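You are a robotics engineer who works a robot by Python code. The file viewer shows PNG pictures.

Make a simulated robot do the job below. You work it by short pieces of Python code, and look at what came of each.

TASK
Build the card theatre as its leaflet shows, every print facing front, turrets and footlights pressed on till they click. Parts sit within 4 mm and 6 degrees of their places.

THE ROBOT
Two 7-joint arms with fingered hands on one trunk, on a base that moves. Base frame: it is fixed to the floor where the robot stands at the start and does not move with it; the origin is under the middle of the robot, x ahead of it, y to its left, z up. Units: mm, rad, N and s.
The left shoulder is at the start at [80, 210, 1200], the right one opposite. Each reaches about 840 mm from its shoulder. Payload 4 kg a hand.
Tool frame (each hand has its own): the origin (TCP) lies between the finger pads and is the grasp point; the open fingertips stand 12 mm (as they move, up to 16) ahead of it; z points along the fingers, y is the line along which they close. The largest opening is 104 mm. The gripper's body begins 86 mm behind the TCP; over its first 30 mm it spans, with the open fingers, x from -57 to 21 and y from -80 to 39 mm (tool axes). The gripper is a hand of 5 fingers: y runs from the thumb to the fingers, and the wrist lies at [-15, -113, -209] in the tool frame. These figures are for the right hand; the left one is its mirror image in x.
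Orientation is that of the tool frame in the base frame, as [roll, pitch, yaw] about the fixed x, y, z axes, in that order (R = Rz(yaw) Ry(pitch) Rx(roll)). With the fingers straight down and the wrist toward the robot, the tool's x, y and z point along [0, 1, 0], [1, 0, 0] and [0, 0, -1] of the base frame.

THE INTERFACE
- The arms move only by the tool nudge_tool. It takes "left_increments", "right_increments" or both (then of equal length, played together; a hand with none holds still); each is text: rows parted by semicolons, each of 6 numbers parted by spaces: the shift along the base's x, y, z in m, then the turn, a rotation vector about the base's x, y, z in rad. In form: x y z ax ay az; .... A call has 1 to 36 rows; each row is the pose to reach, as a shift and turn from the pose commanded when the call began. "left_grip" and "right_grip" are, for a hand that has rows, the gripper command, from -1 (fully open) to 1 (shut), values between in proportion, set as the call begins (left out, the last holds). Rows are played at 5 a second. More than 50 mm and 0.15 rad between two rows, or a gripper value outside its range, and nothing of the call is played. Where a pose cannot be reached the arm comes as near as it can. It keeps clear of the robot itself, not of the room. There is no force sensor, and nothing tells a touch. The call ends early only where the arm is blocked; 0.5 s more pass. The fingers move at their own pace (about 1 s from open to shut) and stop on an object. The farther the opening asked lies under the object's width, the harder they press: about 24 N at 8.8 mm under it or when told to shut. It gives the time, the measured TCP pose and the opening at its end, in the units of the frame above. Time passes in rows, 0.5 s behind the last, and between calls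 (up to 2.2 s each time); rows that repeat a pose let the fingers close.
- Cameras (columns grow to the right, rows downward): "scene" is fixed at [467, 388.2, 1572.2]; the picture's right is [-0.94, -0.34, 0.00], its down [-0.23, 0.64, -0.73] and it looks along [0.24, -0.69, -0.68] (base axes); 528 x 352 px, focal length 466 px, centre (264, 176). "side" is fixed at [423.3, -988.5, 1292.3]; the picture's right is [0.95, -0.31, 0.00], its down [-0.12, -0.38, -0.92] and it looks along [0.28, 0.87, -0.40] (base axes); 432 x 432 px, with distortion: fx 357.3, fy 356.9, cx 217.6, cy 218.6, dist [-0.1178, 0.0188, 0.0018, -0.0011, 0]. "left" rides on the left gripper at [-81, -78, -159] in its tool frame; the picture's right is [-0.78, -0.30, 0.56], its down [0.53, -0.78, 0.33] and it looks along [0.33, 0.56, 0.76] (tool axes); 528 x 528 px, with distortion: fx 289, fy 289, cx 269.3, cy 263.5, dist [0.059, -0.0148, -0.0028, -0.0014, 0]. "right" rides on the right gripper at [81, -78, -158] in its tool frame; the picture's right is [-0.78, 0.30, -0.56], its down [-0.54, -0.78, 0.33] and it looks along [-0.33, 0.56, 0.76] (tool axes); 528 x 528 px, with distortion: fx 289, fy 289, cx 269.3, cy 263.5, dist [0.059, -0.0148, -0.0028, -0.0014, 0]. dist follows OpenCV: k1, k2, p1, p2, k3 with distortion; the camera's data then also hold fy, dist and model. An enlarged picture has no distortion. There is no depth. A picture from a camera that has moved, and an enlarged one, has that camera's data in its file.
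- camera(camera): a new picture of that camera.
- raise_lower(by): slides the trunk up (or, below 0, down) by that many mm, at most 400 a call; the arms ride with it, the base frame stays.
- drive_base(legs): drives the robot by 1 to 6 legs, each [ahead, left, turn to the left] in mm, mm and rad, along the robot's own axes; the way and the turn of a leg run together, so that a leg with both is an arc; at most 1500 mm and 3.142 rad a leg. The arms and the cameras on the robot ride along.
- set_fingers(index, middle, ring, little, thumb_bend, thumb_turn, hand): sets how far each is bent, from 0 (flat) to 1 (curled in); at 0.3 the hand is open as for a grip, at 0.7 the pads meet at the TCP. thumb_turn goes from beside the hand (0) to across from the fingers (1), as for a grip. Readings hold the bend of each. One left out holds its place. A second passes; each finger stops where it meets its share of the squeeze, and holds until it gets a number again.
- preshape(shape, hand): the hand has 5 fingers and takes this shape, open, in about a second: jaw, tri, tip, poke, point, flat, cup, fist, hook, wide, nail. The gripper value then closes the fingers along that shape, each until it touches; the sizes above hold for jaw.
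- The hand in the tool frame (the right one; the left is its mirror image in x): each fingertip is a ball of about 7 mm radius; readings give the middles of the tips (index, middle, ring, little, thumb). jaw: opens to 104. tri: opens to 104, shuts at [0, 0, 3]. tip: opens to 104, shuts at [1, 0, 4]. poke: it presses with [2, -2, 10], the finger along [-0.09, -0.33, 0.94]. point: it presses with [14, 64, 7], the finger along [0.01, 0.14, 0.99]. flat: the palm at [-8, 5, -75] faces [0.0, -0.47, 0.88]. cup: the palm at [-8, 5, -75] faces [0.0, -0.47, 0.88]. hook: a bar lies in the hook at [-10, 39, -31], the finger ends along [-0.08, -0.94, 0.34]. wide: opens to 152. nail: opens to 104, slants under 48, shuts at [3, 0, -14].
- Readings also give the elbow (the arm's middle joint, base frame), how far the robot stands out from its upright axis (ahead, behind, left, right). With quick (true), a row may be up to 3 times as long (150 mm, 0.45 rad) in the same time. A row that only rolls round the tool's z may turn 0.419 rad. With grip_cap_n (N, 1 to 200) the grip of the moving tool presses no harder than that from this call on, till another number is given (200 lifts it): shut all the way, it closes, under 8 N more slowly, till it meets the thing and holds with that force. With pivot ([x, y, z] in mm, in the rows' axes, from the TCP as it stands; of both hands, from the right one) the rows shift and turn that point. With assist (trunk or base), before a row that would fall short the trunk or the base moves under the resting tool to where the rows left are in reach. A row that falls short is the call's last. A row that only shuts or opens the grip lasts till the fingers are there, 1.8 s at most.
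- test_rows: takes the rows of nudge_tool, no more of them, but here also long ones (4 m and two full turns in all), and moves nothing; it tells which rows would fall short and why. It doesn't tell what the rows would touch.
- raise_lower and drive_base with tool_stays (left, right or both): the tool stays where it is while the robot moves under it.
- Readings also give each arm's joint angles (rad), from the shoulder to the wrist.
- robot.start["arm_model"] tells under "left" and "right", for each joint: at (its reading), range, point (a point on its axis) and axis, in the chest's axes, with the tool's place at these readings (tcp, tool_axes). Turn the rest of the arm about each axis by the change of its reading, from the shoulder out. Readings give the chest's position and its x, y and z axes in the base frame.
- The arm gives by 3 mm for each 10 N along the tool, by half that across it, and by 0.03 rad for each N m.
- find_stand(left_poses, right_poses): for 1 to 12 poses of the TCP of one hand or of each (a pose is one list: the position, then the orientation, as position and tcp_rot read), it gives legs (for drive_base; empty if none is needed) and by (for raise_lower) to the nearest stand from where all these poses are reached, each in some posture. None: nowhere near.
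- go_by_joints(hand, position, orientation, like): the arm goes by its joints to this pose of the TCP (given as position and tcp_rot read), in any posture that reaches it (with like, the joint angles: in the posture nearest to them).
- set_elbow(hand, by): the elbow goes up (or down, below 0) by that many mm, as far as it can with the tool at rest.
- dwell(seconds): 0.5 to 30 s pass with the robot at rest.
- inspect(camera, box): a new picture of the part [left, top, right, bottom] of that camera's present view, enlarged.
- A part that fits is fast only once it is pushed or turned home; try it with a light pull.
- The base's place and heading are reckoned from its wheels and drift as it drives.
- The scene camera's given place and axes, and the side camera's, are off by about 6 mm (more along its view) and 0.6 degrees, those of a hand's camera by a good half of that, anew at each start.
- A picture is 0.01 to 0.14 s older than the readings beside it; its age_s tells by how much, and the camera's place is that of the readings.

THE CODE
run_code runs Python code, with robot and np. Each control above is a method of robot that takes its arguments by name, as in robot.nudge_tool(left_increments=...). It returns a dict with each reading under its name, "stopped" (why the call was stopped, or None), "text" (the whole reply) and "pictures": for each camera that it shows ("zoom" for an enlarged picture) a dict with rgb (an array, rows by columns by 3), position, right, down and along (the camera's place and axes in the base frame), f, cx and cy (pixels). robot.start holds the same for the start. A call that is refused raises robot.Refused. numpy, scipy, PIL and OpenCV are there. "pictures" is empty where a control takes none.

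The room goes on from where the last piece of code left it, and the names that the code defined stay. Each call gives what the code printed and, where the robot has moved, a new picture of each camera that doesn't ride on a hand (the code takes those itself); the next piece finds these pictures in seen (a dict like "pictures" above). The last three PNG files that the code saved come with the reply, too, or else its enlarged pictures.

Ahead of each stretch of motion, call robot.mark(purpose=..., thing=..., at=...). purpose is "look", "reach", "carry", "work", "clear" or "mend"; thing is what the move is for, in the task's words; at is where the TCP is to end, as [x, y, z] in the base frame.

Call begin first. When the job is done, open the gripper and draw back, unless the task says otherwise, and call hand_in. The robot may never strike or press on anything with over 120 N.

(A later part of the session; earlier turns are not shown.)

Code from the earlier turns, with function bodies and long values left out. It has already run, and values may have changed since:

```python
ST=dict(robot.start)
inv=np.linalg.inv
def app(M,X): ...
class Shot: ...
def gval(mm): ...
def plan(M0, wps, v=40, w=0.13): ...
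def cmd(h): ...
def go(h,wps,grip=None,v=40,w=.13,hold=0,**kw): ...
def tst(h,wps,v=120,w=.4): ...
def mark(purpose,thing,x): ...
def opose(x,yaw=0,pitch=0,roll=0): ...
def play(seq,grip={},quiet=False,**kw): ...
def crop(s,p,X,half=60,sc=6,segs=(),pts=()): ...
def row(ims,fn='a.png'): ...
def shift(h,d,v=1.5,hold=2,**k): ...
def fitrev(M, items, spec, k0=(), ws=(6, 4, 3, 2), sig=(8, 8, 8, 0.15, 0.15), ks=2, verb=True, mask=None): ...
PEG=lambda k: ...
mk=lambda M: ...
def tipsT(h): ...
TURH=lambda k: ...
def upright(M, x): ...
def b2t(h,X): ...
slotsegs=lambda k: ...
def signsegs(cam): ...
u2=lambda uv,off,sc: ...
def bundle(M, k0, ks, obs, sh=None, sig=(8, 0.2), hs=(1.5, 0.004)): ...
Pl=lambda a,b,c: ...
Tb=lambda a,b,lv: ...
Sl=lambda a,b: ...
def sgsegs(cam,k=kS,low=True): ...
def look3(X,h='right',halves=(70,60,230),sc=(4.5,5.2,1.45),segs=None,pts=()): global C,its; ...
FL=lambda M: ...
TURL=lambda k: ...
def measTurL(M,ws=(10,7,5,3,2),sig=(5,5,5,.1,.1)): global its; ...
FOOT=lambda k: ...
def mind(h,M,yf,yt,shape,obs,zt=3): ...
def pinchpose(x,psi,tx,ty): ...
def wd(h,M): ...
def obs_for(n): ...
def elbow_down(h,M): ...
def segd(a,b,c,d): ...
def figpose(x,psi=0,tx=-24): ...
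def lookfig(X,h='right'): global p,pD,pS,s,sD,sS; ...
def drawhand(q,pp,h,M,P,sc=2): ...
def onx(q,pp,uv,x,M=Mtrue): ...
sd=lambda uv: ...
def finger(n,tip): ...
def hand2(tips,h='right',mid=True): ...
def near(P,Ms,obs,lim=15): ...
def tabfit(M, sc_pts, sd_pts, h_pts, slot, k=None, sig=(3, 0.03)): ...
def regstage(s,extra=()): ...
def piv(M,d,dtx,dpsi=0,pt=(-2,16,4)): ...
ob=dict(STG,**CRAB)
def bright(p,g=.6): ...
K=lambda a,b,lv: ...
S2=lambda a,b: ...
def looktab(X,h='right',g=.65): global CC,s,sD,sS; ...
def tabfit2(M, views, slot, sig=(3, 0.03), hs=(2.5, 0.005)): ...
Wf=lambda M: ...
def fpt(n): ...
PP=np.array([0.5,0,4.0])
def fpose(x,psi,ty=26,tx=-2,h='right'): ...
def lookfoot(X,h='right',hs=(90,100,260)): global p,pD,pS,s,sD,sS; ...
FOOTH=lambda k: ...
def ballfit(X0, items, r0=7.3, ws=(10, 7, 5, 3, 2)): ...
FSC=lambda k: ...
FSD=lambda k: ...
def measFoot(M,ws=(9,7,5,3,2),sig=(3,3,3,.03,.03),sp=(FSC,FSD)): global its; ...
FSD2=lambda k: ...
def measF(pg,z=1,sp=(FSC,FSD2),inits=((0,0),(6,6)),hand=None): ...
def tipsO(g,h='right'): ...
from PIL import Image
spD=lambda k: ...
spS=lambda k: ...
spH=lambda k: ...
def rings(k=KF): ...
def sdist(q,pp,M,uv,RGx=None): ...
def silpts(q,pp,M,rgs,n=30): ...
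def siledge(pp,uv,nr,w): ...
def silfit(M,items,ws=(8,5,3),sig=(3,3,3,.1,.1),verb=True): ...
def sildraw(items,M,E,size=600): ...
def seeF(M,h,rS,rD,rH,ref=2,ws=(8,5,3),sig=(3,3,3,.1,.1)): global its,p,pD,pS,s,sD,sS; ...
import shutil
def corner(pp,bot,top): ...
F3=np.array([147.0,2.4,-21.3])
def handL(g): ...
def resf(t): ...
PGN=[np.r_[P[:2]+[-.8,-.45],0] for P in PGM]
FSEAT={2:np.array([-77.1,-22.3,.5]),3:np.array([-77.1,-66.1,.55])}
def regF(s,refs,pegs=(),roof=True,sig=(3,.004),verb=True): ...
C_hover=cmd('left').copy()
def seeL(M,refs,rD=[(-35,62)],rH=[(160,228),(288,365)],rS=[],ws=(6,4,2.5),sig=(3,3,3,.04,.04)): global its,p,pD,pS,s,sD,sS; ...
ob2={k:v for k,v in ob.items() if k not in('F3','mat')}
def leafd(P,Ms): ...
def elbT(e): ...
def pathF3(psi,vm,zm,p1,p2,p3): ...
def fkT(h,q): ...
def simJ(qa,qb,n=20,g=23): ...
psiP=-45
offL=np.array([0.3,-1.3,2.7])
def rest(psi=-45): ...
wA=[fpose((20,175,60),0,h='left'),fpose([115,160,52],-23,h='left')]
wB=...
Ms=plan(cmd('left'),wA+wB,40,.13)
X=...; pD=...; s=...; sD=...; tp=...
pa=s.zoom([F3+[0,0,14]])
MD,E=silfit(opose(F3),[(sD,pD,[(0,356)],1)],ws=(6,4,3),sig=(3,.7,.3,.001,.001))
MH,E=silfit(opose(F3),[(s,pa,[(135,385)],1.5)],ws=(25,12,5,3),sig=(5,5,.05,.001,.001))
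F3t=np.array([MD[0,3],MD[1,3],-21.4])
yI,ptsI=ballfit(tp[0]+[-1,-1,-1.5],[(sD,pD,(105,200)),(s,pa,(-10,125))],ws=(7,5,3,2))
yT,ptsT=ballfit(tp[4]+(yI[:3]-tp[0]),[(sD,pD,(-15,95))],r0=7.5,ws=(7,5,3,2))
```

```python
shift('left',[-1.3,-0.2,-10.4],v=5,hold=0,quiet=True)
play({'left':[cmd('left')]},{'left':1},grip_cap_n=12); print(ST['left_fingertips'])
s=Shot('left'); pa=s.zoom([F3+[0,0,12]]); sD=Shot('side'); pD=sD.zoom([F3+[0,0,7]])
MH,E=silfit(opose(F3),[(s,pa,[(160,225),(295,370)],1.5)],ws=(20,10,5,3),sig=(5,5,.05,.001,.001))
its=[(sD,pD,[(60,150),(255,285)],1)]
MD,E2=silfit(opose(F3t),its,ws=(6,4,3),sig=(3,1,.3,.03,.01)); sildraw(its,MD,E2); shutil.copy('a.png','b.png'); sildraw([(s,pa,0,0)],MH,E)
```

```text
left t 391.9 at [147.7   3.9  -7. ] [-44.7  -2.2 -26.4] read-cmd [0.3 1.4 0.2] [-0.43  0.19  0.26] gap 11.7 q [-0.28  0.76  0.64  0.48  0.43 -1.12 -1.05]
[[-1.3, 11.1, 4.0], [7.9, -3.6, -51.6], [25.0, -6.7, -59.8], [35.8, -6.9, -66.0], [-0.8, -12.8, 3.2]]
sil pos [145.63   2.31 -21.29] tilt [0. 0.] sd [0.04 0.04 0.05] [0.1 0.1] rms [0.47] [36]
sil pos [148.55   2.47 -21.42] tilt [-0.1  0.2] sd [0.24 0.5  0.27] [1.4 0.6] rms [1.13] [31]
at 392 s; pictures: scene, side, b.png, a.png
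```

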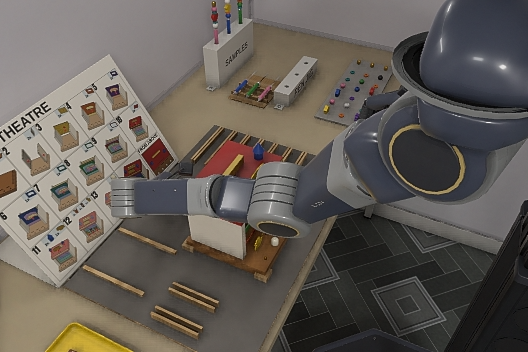

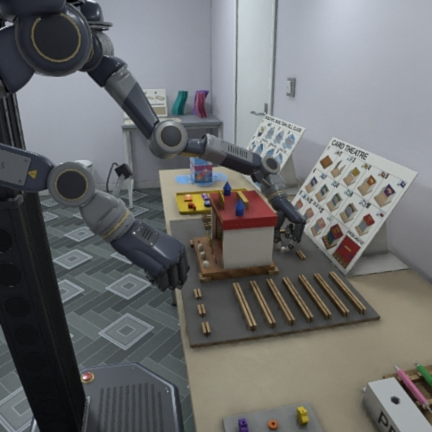

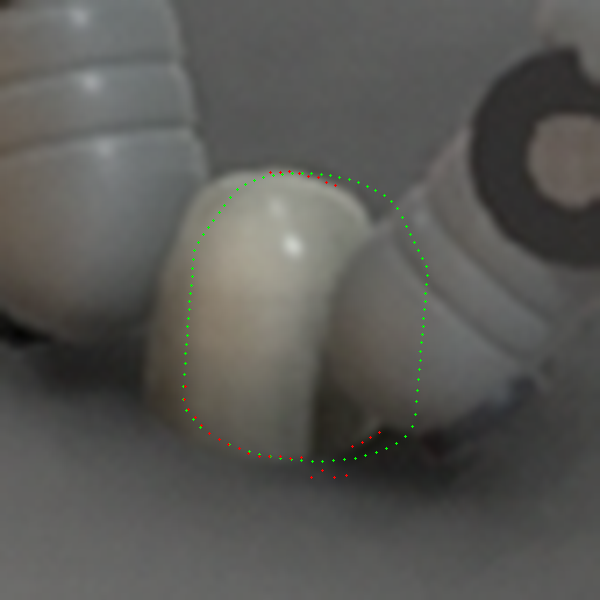

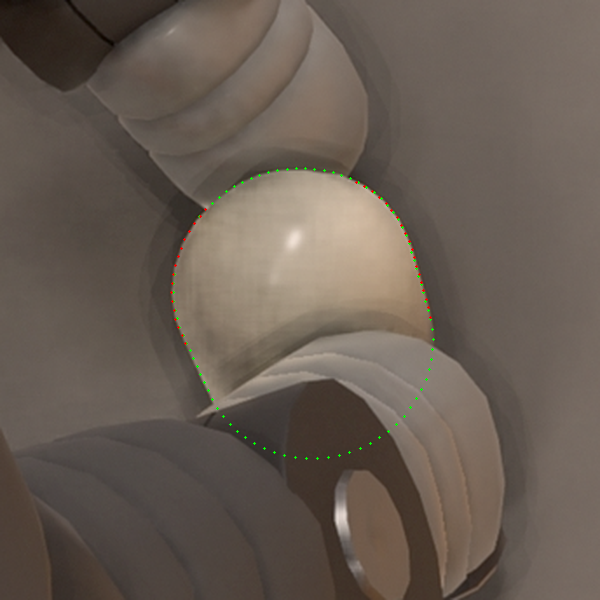

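```python
Fp=np.array([146.3,2.5,-21.4]); RELF=inv(opose(Fp,-45))@cmd('left'); print(RELF[:3,3].round(2))
Cc=C_hover.copy(); Cc[:3,3]+=[-2.5,1,-2.2]; REL2=inv(opose(PGN[1]+[-.23,-.19,7.46],70))@Cc; print(REL2[:3,3].round(2))
pg=PGN[0].copy(); ob.pop('F3',None); ob2={k:v for k,v in ob.items() if k not in('mat',)}
def carry(ps,vm=160):
    return [(opose(Fp+[0,2,20],-45)@RELF,10),opose([147,85,20],-42)@RELF,opose([112,vm-5,28],-22)@RELF,opose([10,vm,34],0)@RELF,opose([-70,vm-20,34],25)@REL2,opose([-84,90,27],ps-8)@REL2,opose(pg+[-2,3,18],ps)@REL2,(opose(pg+[0,0,9.5],ps)@REL2,8)]
for ps in (55,62,70):
    wps=carry(ps); Ms=plan(cmd('left'),wps,40,.13); print(ps,len(Ms),near(handL(10),Ms,ob2,16)); tst('left',wps,v=40,w=.13)
```

```text
[ 0.8   0.86 14.27]
[ 0.32  2.05 17.81]
55 20 {('fingers', 'signst'): (14.7, 0), ('fingers', 'duck'): (12.3, 19), ('thumb', 'peg0'): (12.6, 19), ('fingers', 'peg0'): (12.9, 19)}
20 every row is in reach
62 21 {('fingers', 'signst'): (14.7, 0), ('fingers', 'duck'): (13.7, 20), ('thumb', 'peg0'): (12.6, 20), ('fingers', 'peg0'): (13.0, 20)}
21 left hand would fall short: row 18 (row 18: the arm would meet the robot's body; short by 7.0 mm and 0.07 rad; another posture of the arm reaches the last pose; with assist the robot looks for a place from which the rows are in reach)
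70 22 {('fingers', 'signst'): (14.7, 0), ('thumb', 'peg0'): (12.6, 21), ('fingers', 'peg0'): (13.1, 21), ('fingers', 'duck'): (15.4, 21)}
22 left hand would fall short: row 19 (row 19: the arm would meet the robot's body; short by 11.0 mm and 0.122 rad; another posture of the arm reaches the last pose; with assist the robot looks for a place from which the rows are in reach)
at 392 s; pictures: scene, side
```

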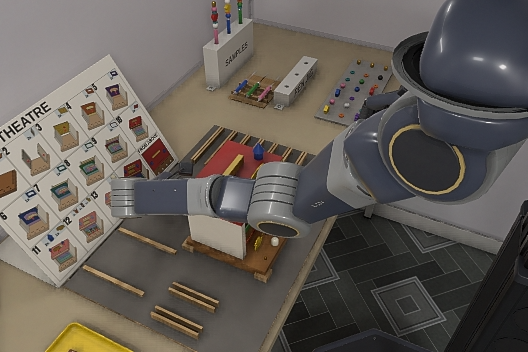

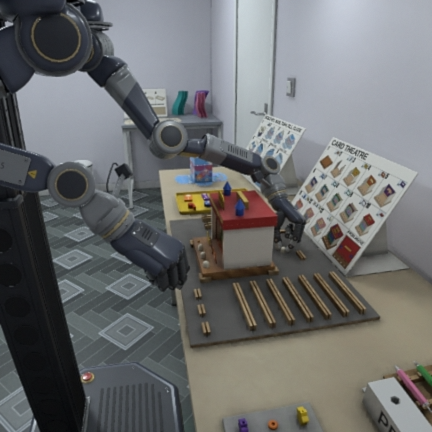

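```python
ps=54; wps=carry(ps)
mark('carry','last footlight',(opose(pg,ps)@REL2)[:3,3])
go('left',wps[:4],v=40)
if tst('left',wps[4:],v=36,w=.13):
    go('left',wps[4:],v=36,hold=2); print(ST['left_fingertips'])
    X=pg+[0,0,15]; tp=tipsT('left')
    sS,sD,s=Shot('scene'),Shot('side'),Shot('left'); pS,pD,p=sS.zoom([X]),sD.zoom([X]),s.zoom([X])
    Image.fromarray(s.full['rgb']).resize((1056,1056)).save('h.png')
    row([crop(q,bright(pp,.8),X,hh,320/hh,pts=list(tp[[0,4]]))[0] for q,pp,hh in zip((sS,sD,s),(pS,pD,p),(80,80,220))])
```

```text
left t 394.6 at [ 11.5 161.8  49.1] [  0.3  -2.1 -26.1] read-cmd [0.7 1.  0.8] [-0.14 -0.13  0.27] gap 9.5 q [-0.66 -0.26  0.72  1.74  0.68 -0.88 -0.08]
10 every row is in reach
left t 398.5 at [-79.4  68.1  26.8] [ 54.1  -1.9 -26.5] read-cmd [-0.9  1.2 -0.6] [-0.34 -0.34  0.08] gap 10.3 q [ 0.46 -0.65 -0.83  1.74 -1.26 -0.85  1.89]
[[-1.3, 11.1, 4.0], [8.1, -3.0, -58.0], [25.1, -4.1, -64.6], [37.0, -4.1, -69.7], [-0.8, -12.8, 3.2]]
at 399 s; pictures: scene, side, h.png, a.png
```

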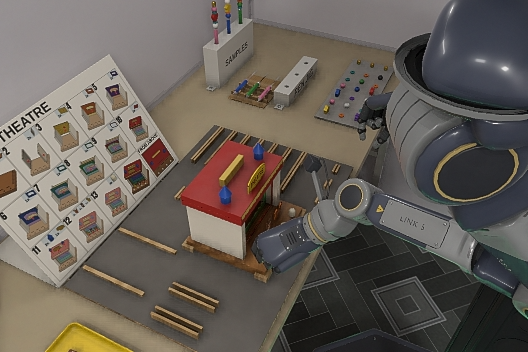

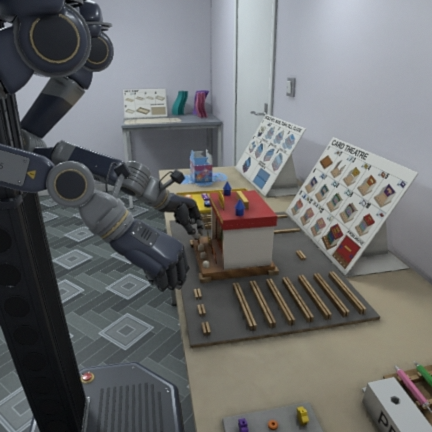

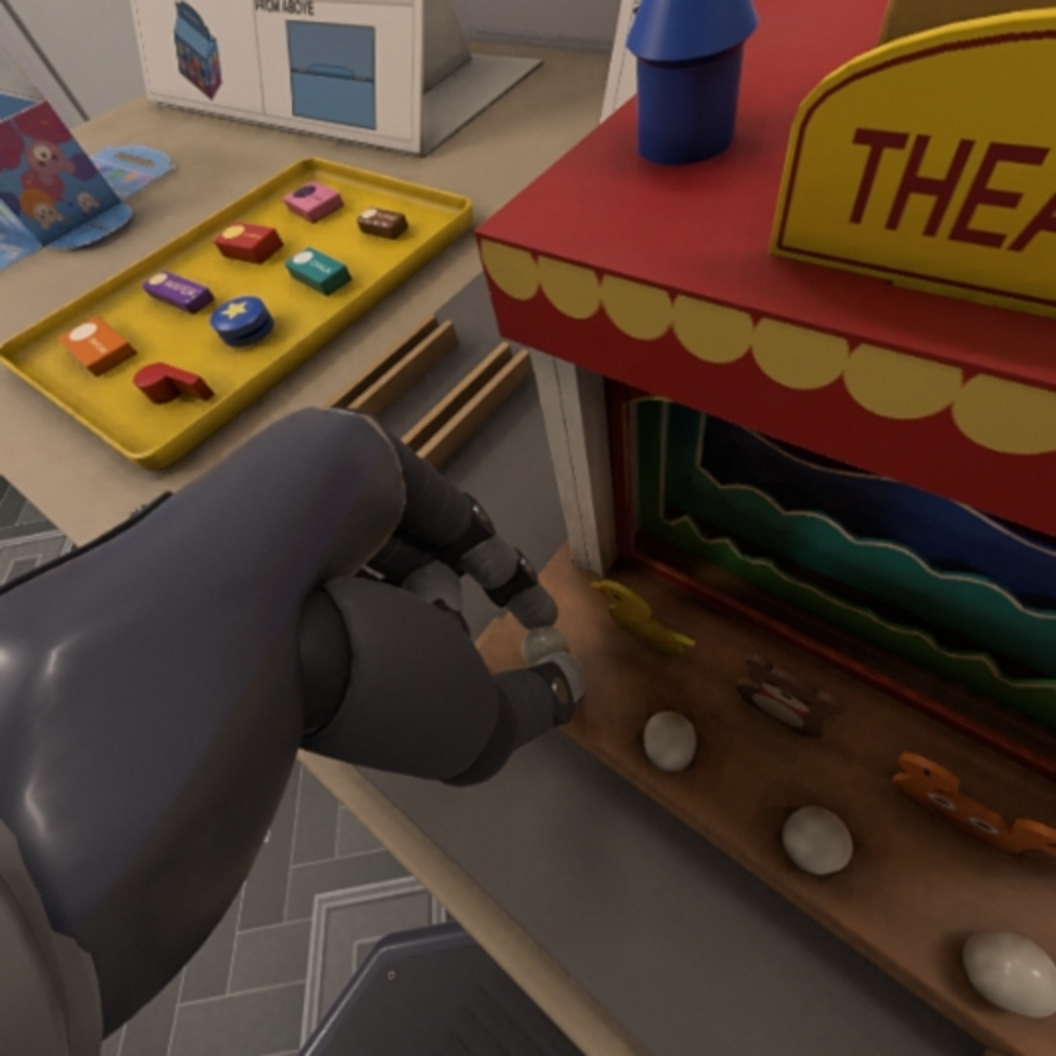

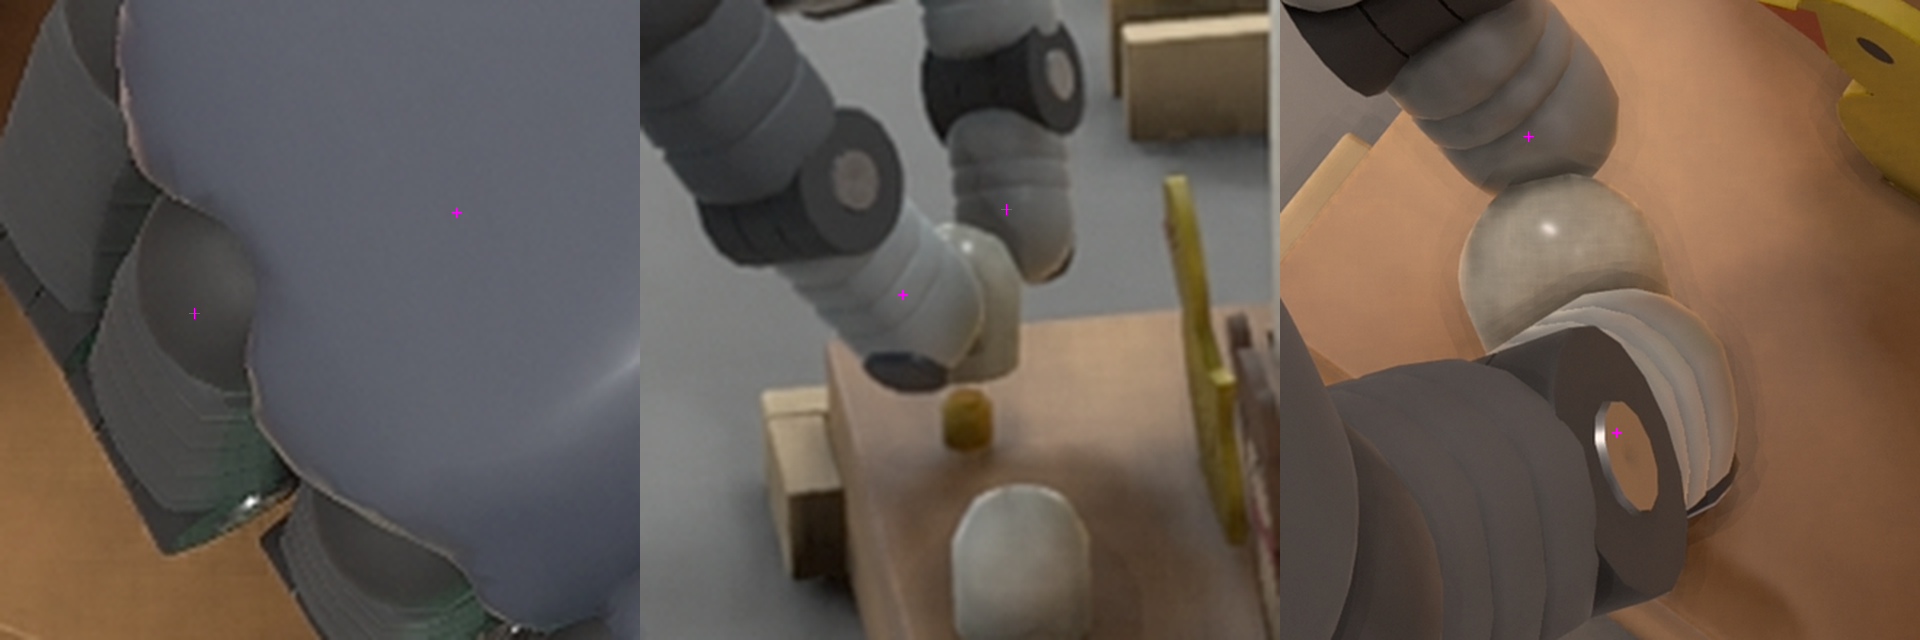

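```python
P0,_=fitrev(opose(PGN[0]),[(sD,pD)],lambda k:[('s',2.85,0,2.85,4,6),('f',2.85,0,70,8)],ws=(4,3,2),sig=(2,.02,2,.001,.001))
Mf=seeL(opose(pg+[-1.5,0,11]),[FSEAT[1],FSEAT[2]],rD=[(-95,80)],ws=(8,5,3,2.5))
```

```text
rev ['side 20/20'] pos [-76.9   65.49   0.24] axis deg [-0. -0.] k [] sd [0.09 0.02 0.16]
cam [ 0.16 -0.6  -1.36] [-0.48  0.08 -0.18] rms 0.5 roof pts 42
sil pos [-78.39  65.85  10.98] tilt [ 0. -0.] sd [0.09 0.16 0.11] [1.  0.6] rms [0.33, 0.66] [44, 38]
rel peg [-1.34  0.36 10.98]
at 399 s; pictures: a.png
```

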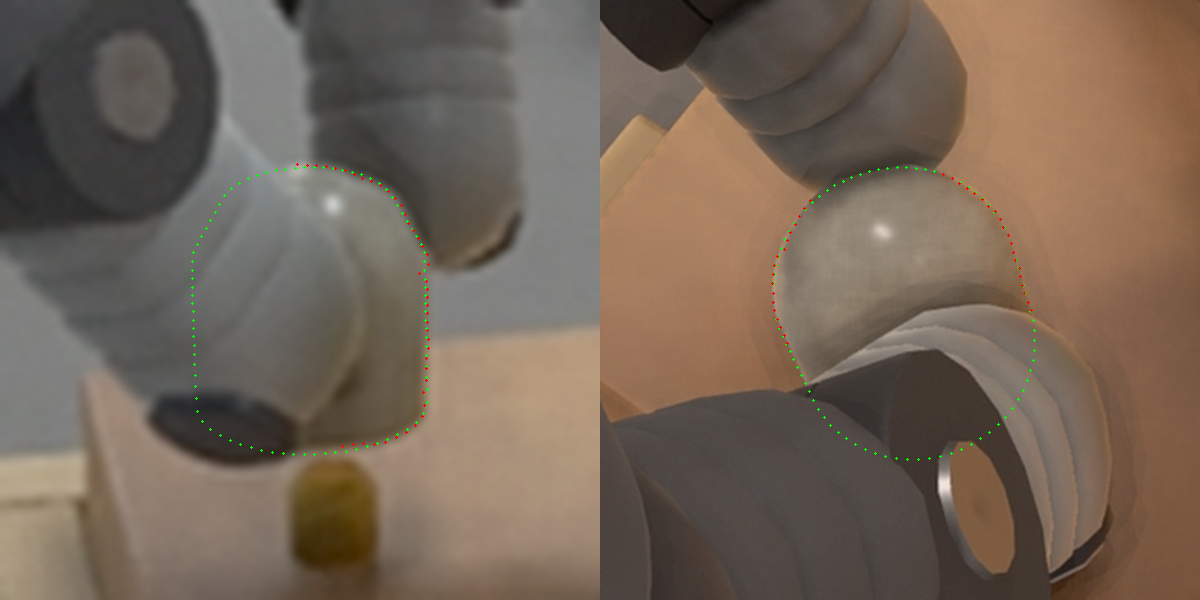

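```python
pg=np.array([-76.95,65.4,0.]); C_hover=cmd('left').copy()
mark('work','last footlight (press onto its peg)',C_hover[:3,3]+[1.4,-.4,-11])
a=C_hover.copy(); a[:3,3]+=[1.35,-.45,-2.5]; b=C_hover.copy(); b[:3,3]+=[1.35,-.45,-7.6]
go('left',[(a,2),(b,2.6)],hold=1); print(ST['left_fingertips'])
Mf=seeL(opose(pg+[0,0,4]),[FSEAT[1],FSEAT[2]],rD=[(-80,75)],ws=(8,5,3,2.5))
```

```text
left t 400.2 at [-75.7  67.7  21.2] [ 54.2  -2.  -26.5] read-cmd [1.4 1.2 1.5] [-0.3  -0.37  0.16] gap 10.2 q [ 0.46 -0.64 -0.83  1.71 -1.27 -0.84  1.91]
[[-0.7, 9.8, 3.0], [8.0, -3.1, -59.1], [25.1, -4.1, -64.6], [37.0, -4.1, -69.7], [-2.1, -13.1, 3.3]]
cam [-0.29 -0.53  0.19] [-0.44  0.12 -0.24] rms 0.55 roof pts 41
sil pos [-77.03  65.27   5.19] tilt [2.  1.4] sd [0.09 0.13 0.12] [1.  0.7] rms [0.3, 0.87] [39, 38]
rel peg [-0.08 -0.13  5.19]
at 400 s; pictures: scene, side, a.png
```

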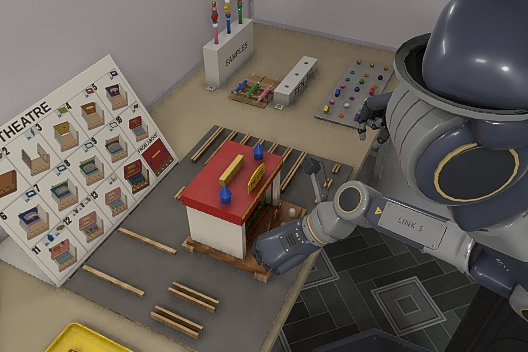

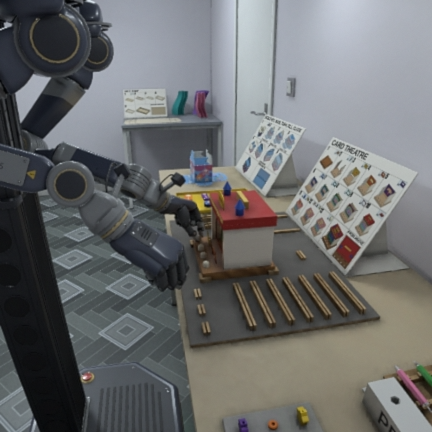

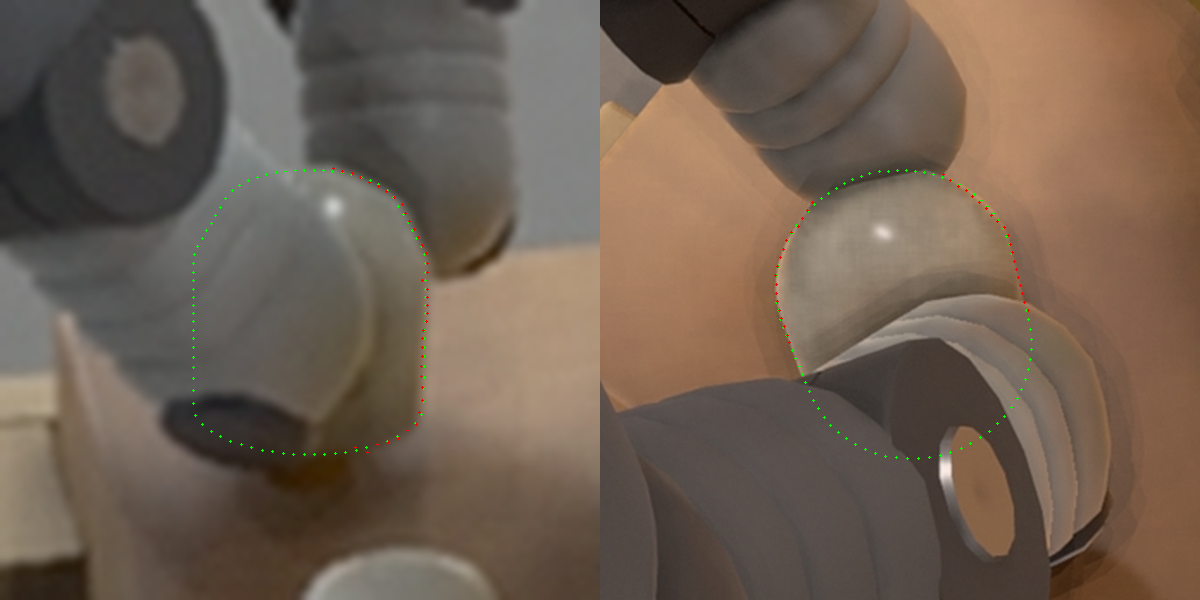

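```python
shift('left',[-0.7,-0.5,-5.8],v=2,hold=1,grip=1,grip_cap_n=18); print(ST['left_fingertips'])
Mf=seeL(opose(pg+[0,0,1.3]),[FSEAT[1],FSEAT[2]],rD=[(-65,50)],rH=[(165,222),(300,360)],ws=(8,5,3,2.5),sig=(.5,.4,3,.08,.08))
```

```text
left t 401.3 at [-76.2  68.   16.5] [ 54.2  -2.1 -26.5] read-cmd [1.7 2.  2.6] [-0.25 -0.48  0.21] gap 9.1 q [ 0.46 -0.64 -0.82  1.69 -1.28 -0.84  1.93]
[[-0.5, 9.1, 3.8], [8.0, -3.1, -59.1], [25.1, -4.1, -64.6], [37.0, -4.1, -69.7], [-2.3, -12.1, 2.2]]
cam [-1.06 -0.64 -0.42] [-0.32  0.09 -0.17] rms 0.57 roof pts 41
sil pos [-77.58  64.84   0.7 ] tilt [3.6 0.9] sd [0.11 0.27 0.21] [1.7 0.8] rms [0.27, 0.4] [29, 30]
rel peg [-0.63 -0.56  0.7 ]
at 401 s; pictures: scene, side, a.png
```

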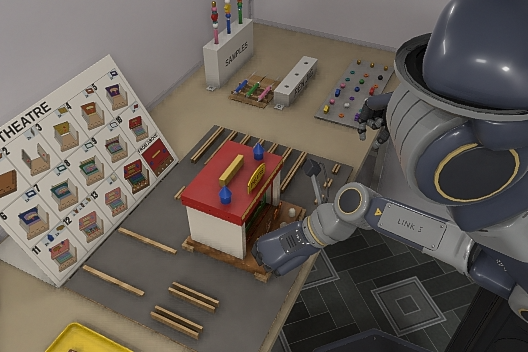

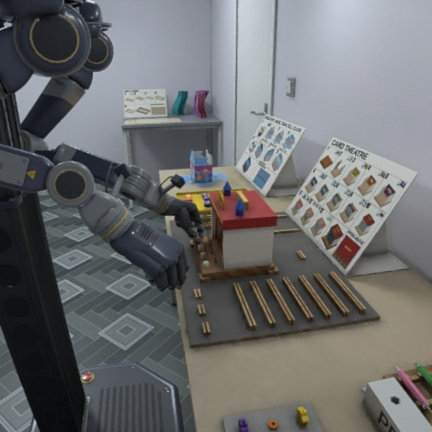

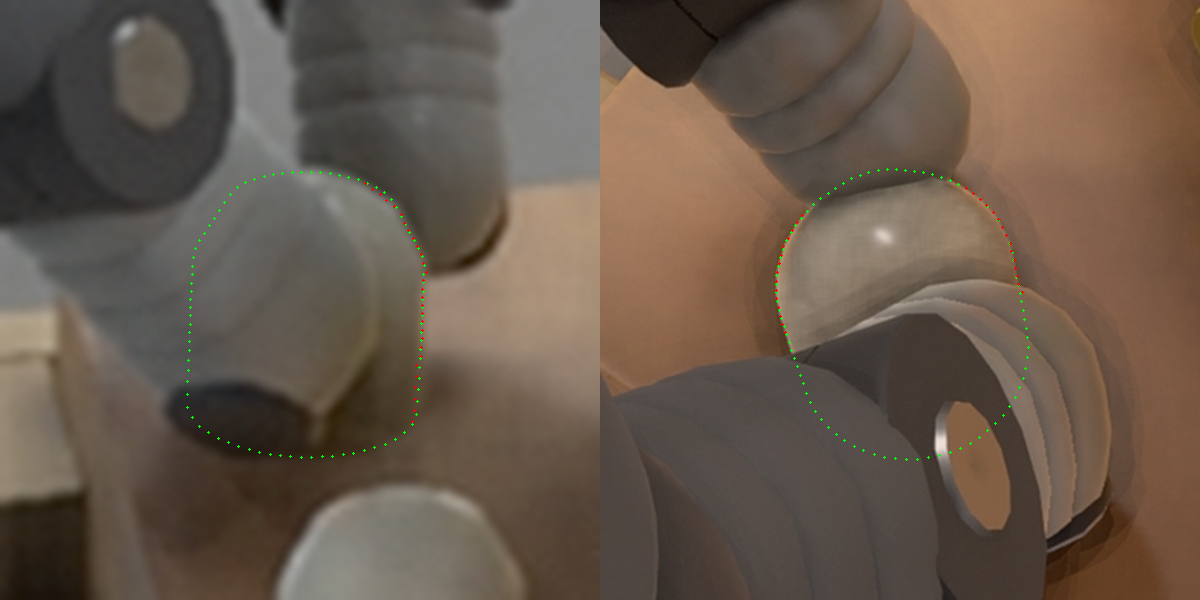

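```python
shift('left',[-0.5,-0.2,-3.2],v=1.6,hold=2); print(ST['left_fingertips'])
Mf=seeL(opose(pg+[-.4,-.2,0.3]),[FSEAT[1],FSEAT[2]],rD=[(-65,45)],rH=[(165,222),(300,355)],ws=(5,3,2.5),sig=(.5,.4,3,.08,.08))
```

```text
left t 402.6 at [-76.3  67.2  16.9] [ 54.1  -2.4 -26.8] read-cmd [2.1 1.4 6.2] [-0.1  -0.87  0.11] gap 9.1 q [ 0.46 -0.64 -0.82  1.69 -1.29 -0.83  1.94]
[[-0.5, 9.1, 3.8], [8.0, -3.1, -59.1], [25.1, -4.1, -64.6], [37.0, -4.1, -69.7], [-2.3, -12.1, 2.2]]
cam [ 0.29 -0.31 -0.3 ] [-0.51  0.11 -0.16] rms 0.58 roof pts 40
sil pos [-77.85  64.98   0.23] tilt [4.7 0.7] sd [0.1  0.15 0.23] [0.9 0.7] rms [0.51, 0.36] [28, 29]
rel peg [-0.9  -0.42  0.23]
at 403 s; pictures: scene, side, a.png
```

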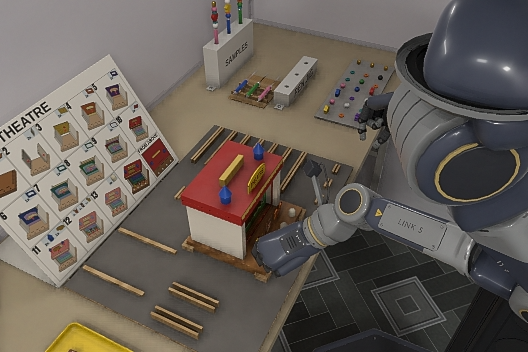

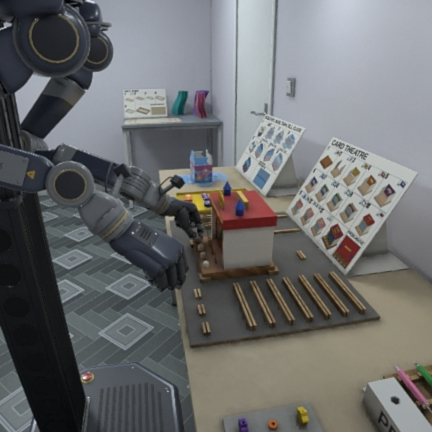

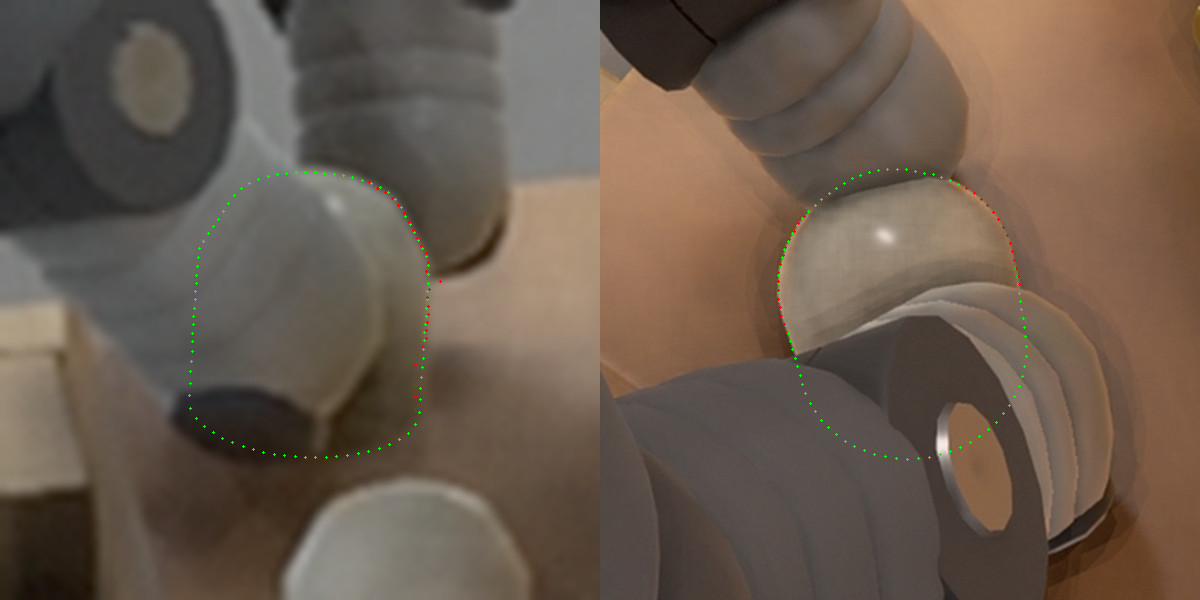

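```python
shift('left',[-1.0,-0.1,0],v=1,hold=1); print(ST['left_fingertips'])
Mf=seeL(opose(pg+[-.6,-.2,0.3]),[FSEAT[1],FSEAT[2]],rD=[(-65,-25),(-5,45)],rH=[(165,222),(300,355)],ws=(5,3,2.5),sig=(.5,.4,3,.08,.08)); shutil.copy('a.png','pressed.png')
im0=crop(sD,bright(pD,.75),pg+[0,0,7],50,6)[0]
mark('work','last footlight (light pull to check the click)',cmd('left')[:3,3]+[1.5,.6,9])
shift('left',[1.5,0.6,8.8],v=3,hold=1); print(ST['left_fingertips'])
Mf=seeL(opose(pg+[-.4,-.2,0.8]),[FSEAT[1],FSEAT[2]],rD=[(-50,45)],rH=[(165,215),(310,355)],ws=(8,5,3,2.5),sig=(.5,.4,3,.05,.05))
row([im0,crop(sD,bright(pD,.75),pg+[0,0,7],50,6)[0]],'b.png')
```

```text
left t 403.4 at [-76.6  67.3  17. ] [ 54.1  -2.4 -26.8] read-cmd [2.8 1.6 6.3] [-0.1  -0.87  0.11] gap 9.2 q [ 0.45 -0.64 -0.82  1.69 -1.29 -0.83  1.94]
[[-0.5, 9.1, 3.8], [8.0, -3.1, -59.1], [25.1, -4.1, -64.6], [37.0, -4.1, -69.7], [-2.3, -12.1, 2.2]]
cam [ 0.03 -0.52 -0.42] [-0.39  0.08 -0.19] rms 0.58 roof pts 40
sil pos [-78.04  64.77   0.34] tilt [4.9 1.8] sd [0.1  0.27 0.25] [1.9 0.9] rms [0.38, 0.41] [24, 29]
rel peg [-1.09 -0.63  0.34]
left t 404.4 at [-77.6  67.7  17.9] [ 54.2  -1.9 -26.3] read-cmd [ 0.2  1.4 -1.6] [-0.28 -0.17  0.17] gap 8.8 q [ 0.46 -0.64 -0.83  1.7  -1.27 -0.84  1.92]
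[[-0.5, 9.1, 3.8], [8.0, -3.1, -59.1], [25.1, -4.1, -64.6], [37.0, -4.1, -69.7], [-0.9, -11.6, 2.9]]
cam [ 0.18  0.51 -1.12] [-0.49  0.1  -0.23] rms 0.55 roof pts 41
sil pos [-77.57  64.74   0.94] tilt [-0.   0.7] sd [0.1 0.2 0.3] [1.4 0.8] rms [0.24, 0.22] [24, 25]
rel peg [-0.62 -0.66  0.94]
at 404 s; pictures: scene, side, pressed.png, a.png, b.png
```

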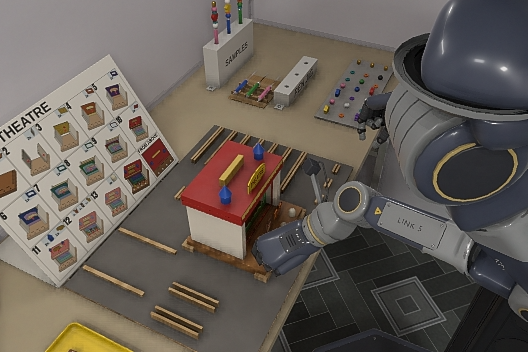

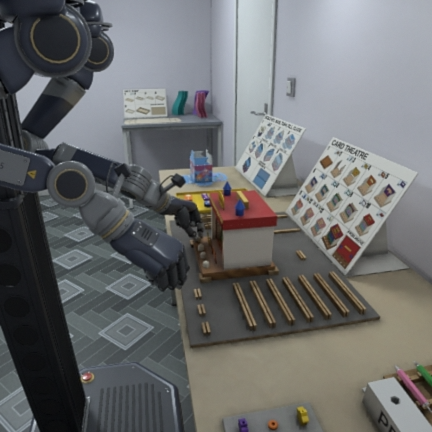

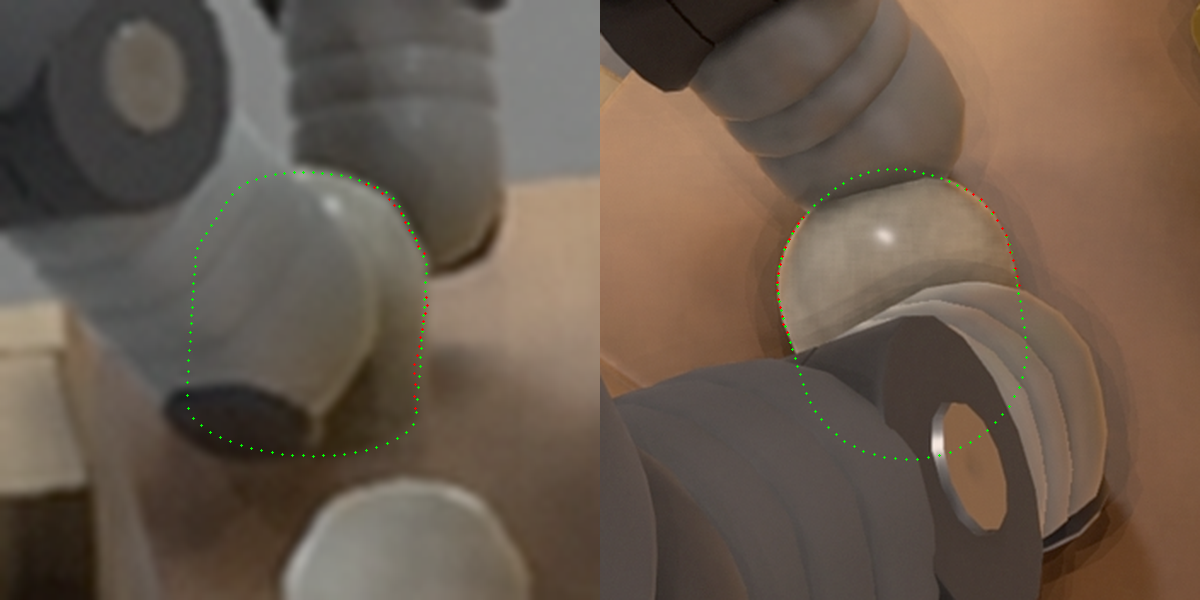

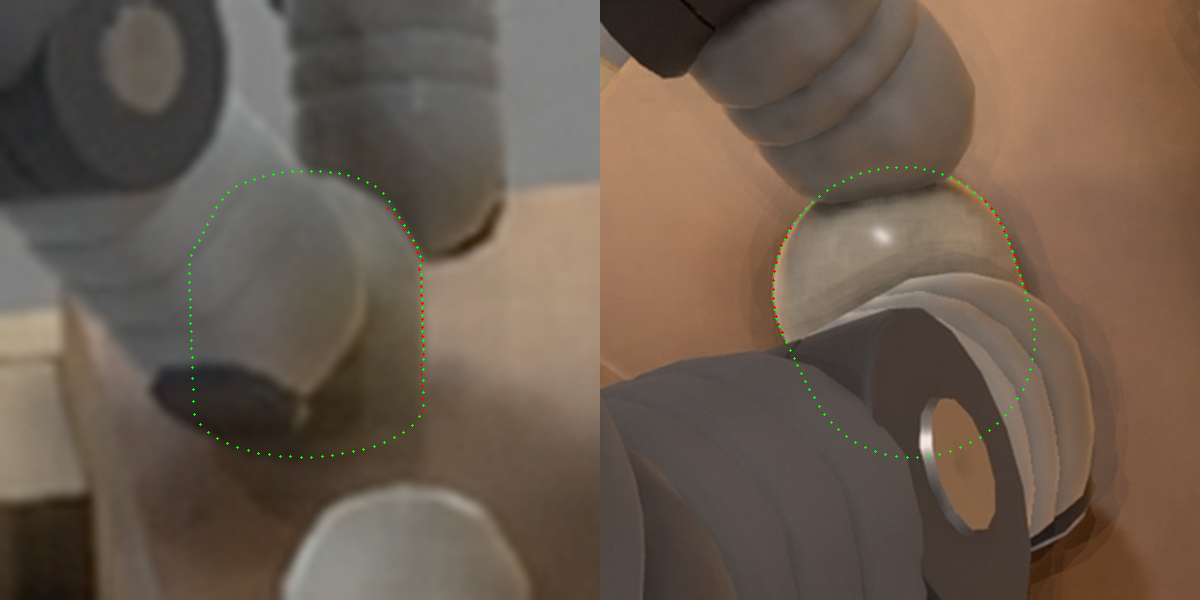

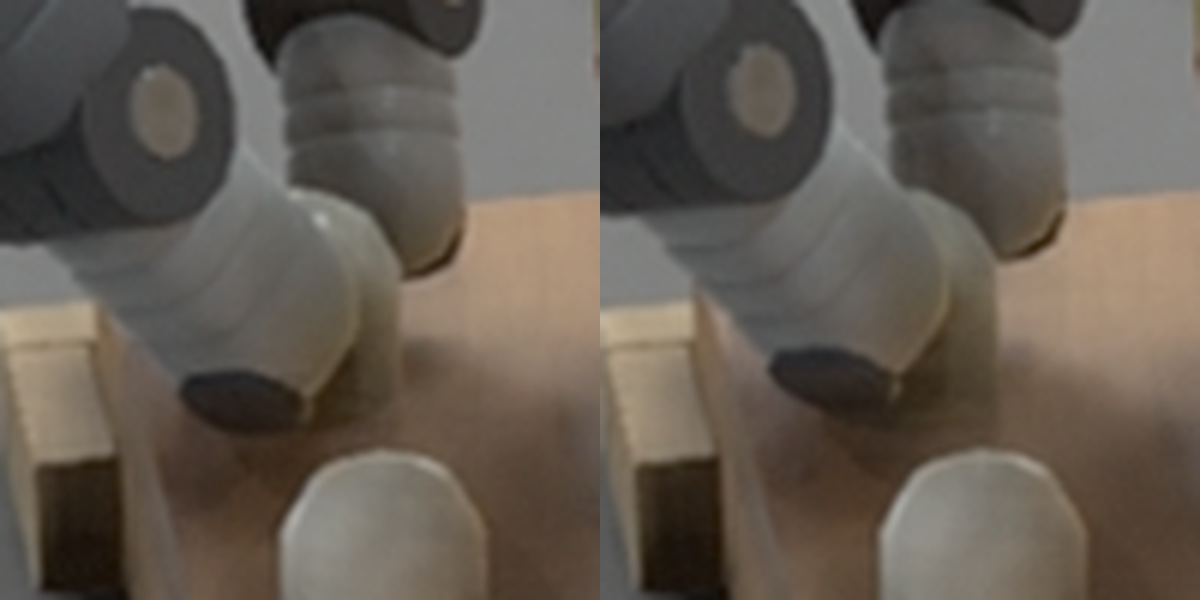

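```python
im0=crop(sD,bright(pD,.75),pg+[0,0,7],50,6)[0]
shift('left',[0,0,2.2],v=2.2,hold=1); print(ST['left_fingertips'])
sD=Shot('side'); pD=sD.zoom([pg+[0,0,7]]); s=Shot('left'); p=s.zoom([pg+[0,0,10]])
row([im0,crop(sD,bright(pD,.75),pg+[0,0,7],50,6)[0],crop(s,bright(p,.8),pg+[0,0,10],200,1.5)[0]],'b.png')
```

```text
left t 405.2 at [-77.1  67.1  19.9] [ 54.2  -1.9 -26.3] read-cmd [ 0.8  0.8 -1.8] [-0.28 -0.17  0.17] gap 8.3 q [ 0.46 -0.64 -0.83  1.71 -1.27 -0.85  1.91]
[[-1.0, 8.0, 2.7], [8.0, -3.1, -59.1], [25.1, -4.1, -64.6], [37.0, -4.1, -69.7], [0.4, -12.7, 2.1]]
at 405 s; pictures: scene, side, b.png
```

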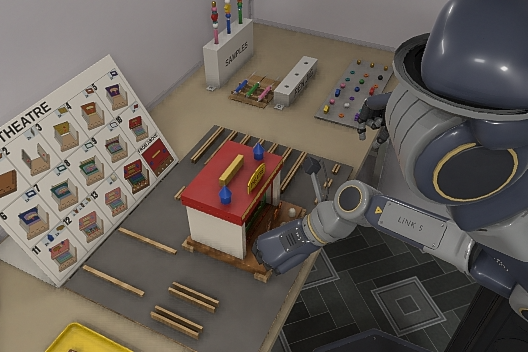

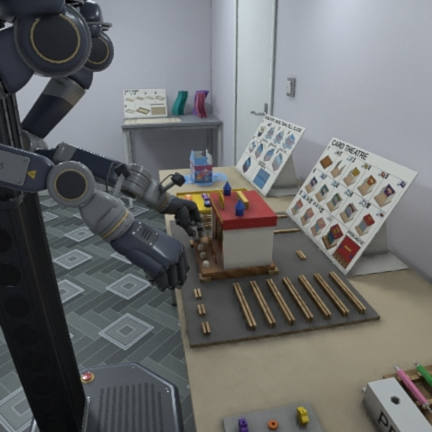

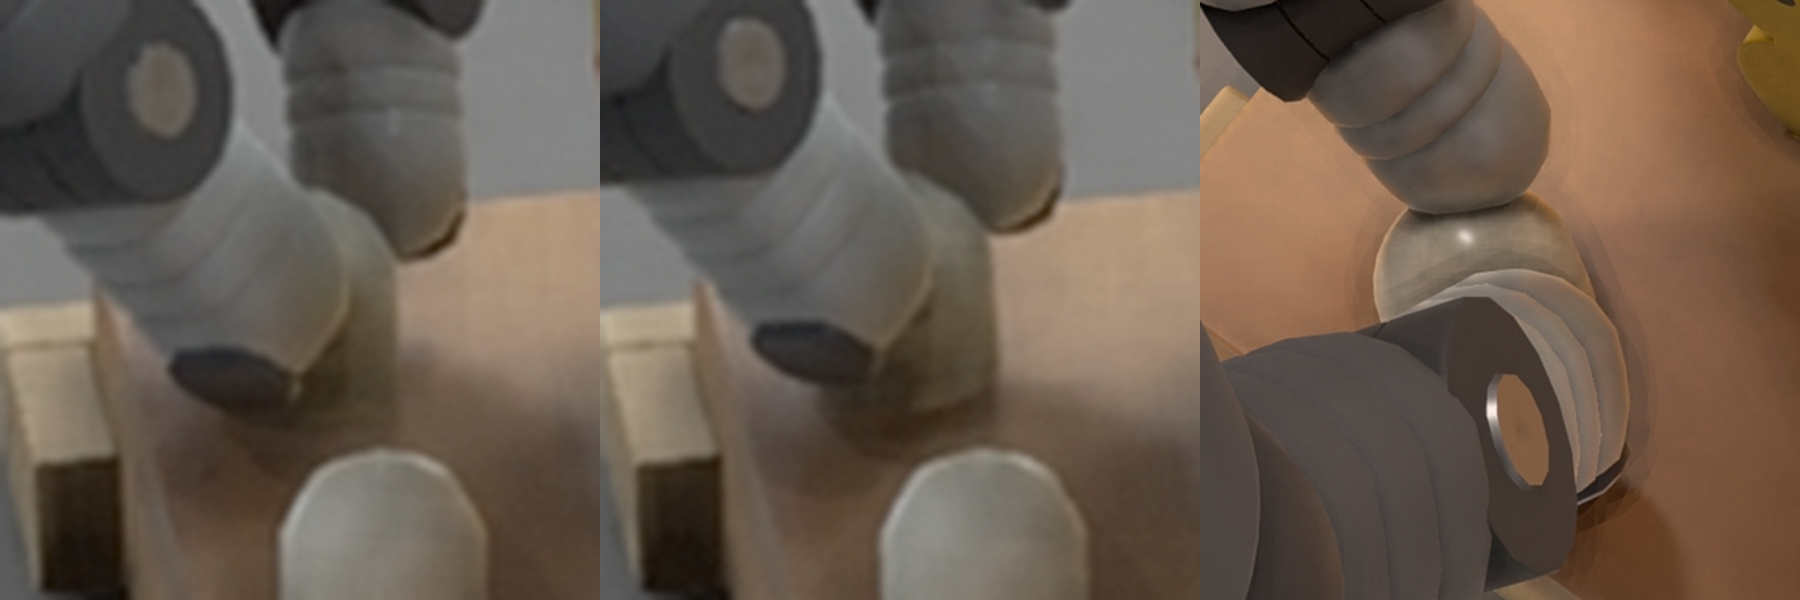

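```python
Mf=seeL(opose(pg+[-.4,-.2,2]),[FSEAT[1],FSEAT[2]],rD=[(-60,75)],rH=[(165,215),(310,355)],ws=(8,5,3,2.5),sig=(1,.5,3,.05,.05)); shutil.copy('a.png','pressed.png')
c=cmd('left'); print('cmd vs hover',(c[:3,3]-C_hover[:3,3]).round(2))
mark('mend','last footlight (pull freed it; regrip, lift clear, press again)',c[:3,3]+[0,0,-4])
b=c.copy(); b[:3,3]+=[0.2,0.2,-4.0]
play({'left':[c,c]+plan(c,[b],2)+[b]},{'left':gval(21)}); print(ST['left_fingertips'],tipsT('left')[[0,4]].round(1))
Mf=seeL(opose(pg+[-.4,-.2,1.5]),[FSEAT[1],FSEAT[2]],rD=[(-100,60)],rH=[(130,400)],ws=(8,5,3),sig=(1,1,3,.05,.05))
```

```text
cam [ 0.47 -0.66 -1.67] [-0.43  0.07 -0.2 ] rms 0.53 roof pts 41
sil pos [-77.23  64.97   1.93] tilt [-4.3  0.1] sd [0.08 0.16 0.16] [1.3 0.7] rms [0.34, 0.42] [34, 25]
rel peg [-0.28 -0.43  1.93]
cmd vs hover [ 0.65 -0.65 -5.6 ]
left t 407.6 at [-78.   68.2  18. ] [ 54.1  -1.9 -26.4] read-cmd [-0.3  1.7  0.3] [-0.34 -0.26  0.11] gap 22.9 q [ 0.46 -0.64 -0.83  1.7  -1.27 -0.84  1.92]
[[0.1, 16.4, 3.9], [8.7, -4.1, -47.9], [24.5, -6.4, -54.0], [36.7, -8.1, -62.1], [0.3, -17.8, 2.4]] [[-67.1  80.5  15. ]
 [-87.7  53.5  15.2]]
cam [ 0.27  0.86 -0.66] [-0.52  0.12 -0.18] rms 0.54 roof pts 41
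sil pos [-77.36  64.96   2.25] tilt [-2.4  0.3] sd [0.06 0.07 0.11] [0.6 0.4] rms [0.5, 0.22] [41, 68]
rel peg [-0.41 -0.44  2.25]
at 408 s; pictures: scene, side, pressed.png, a.png
```

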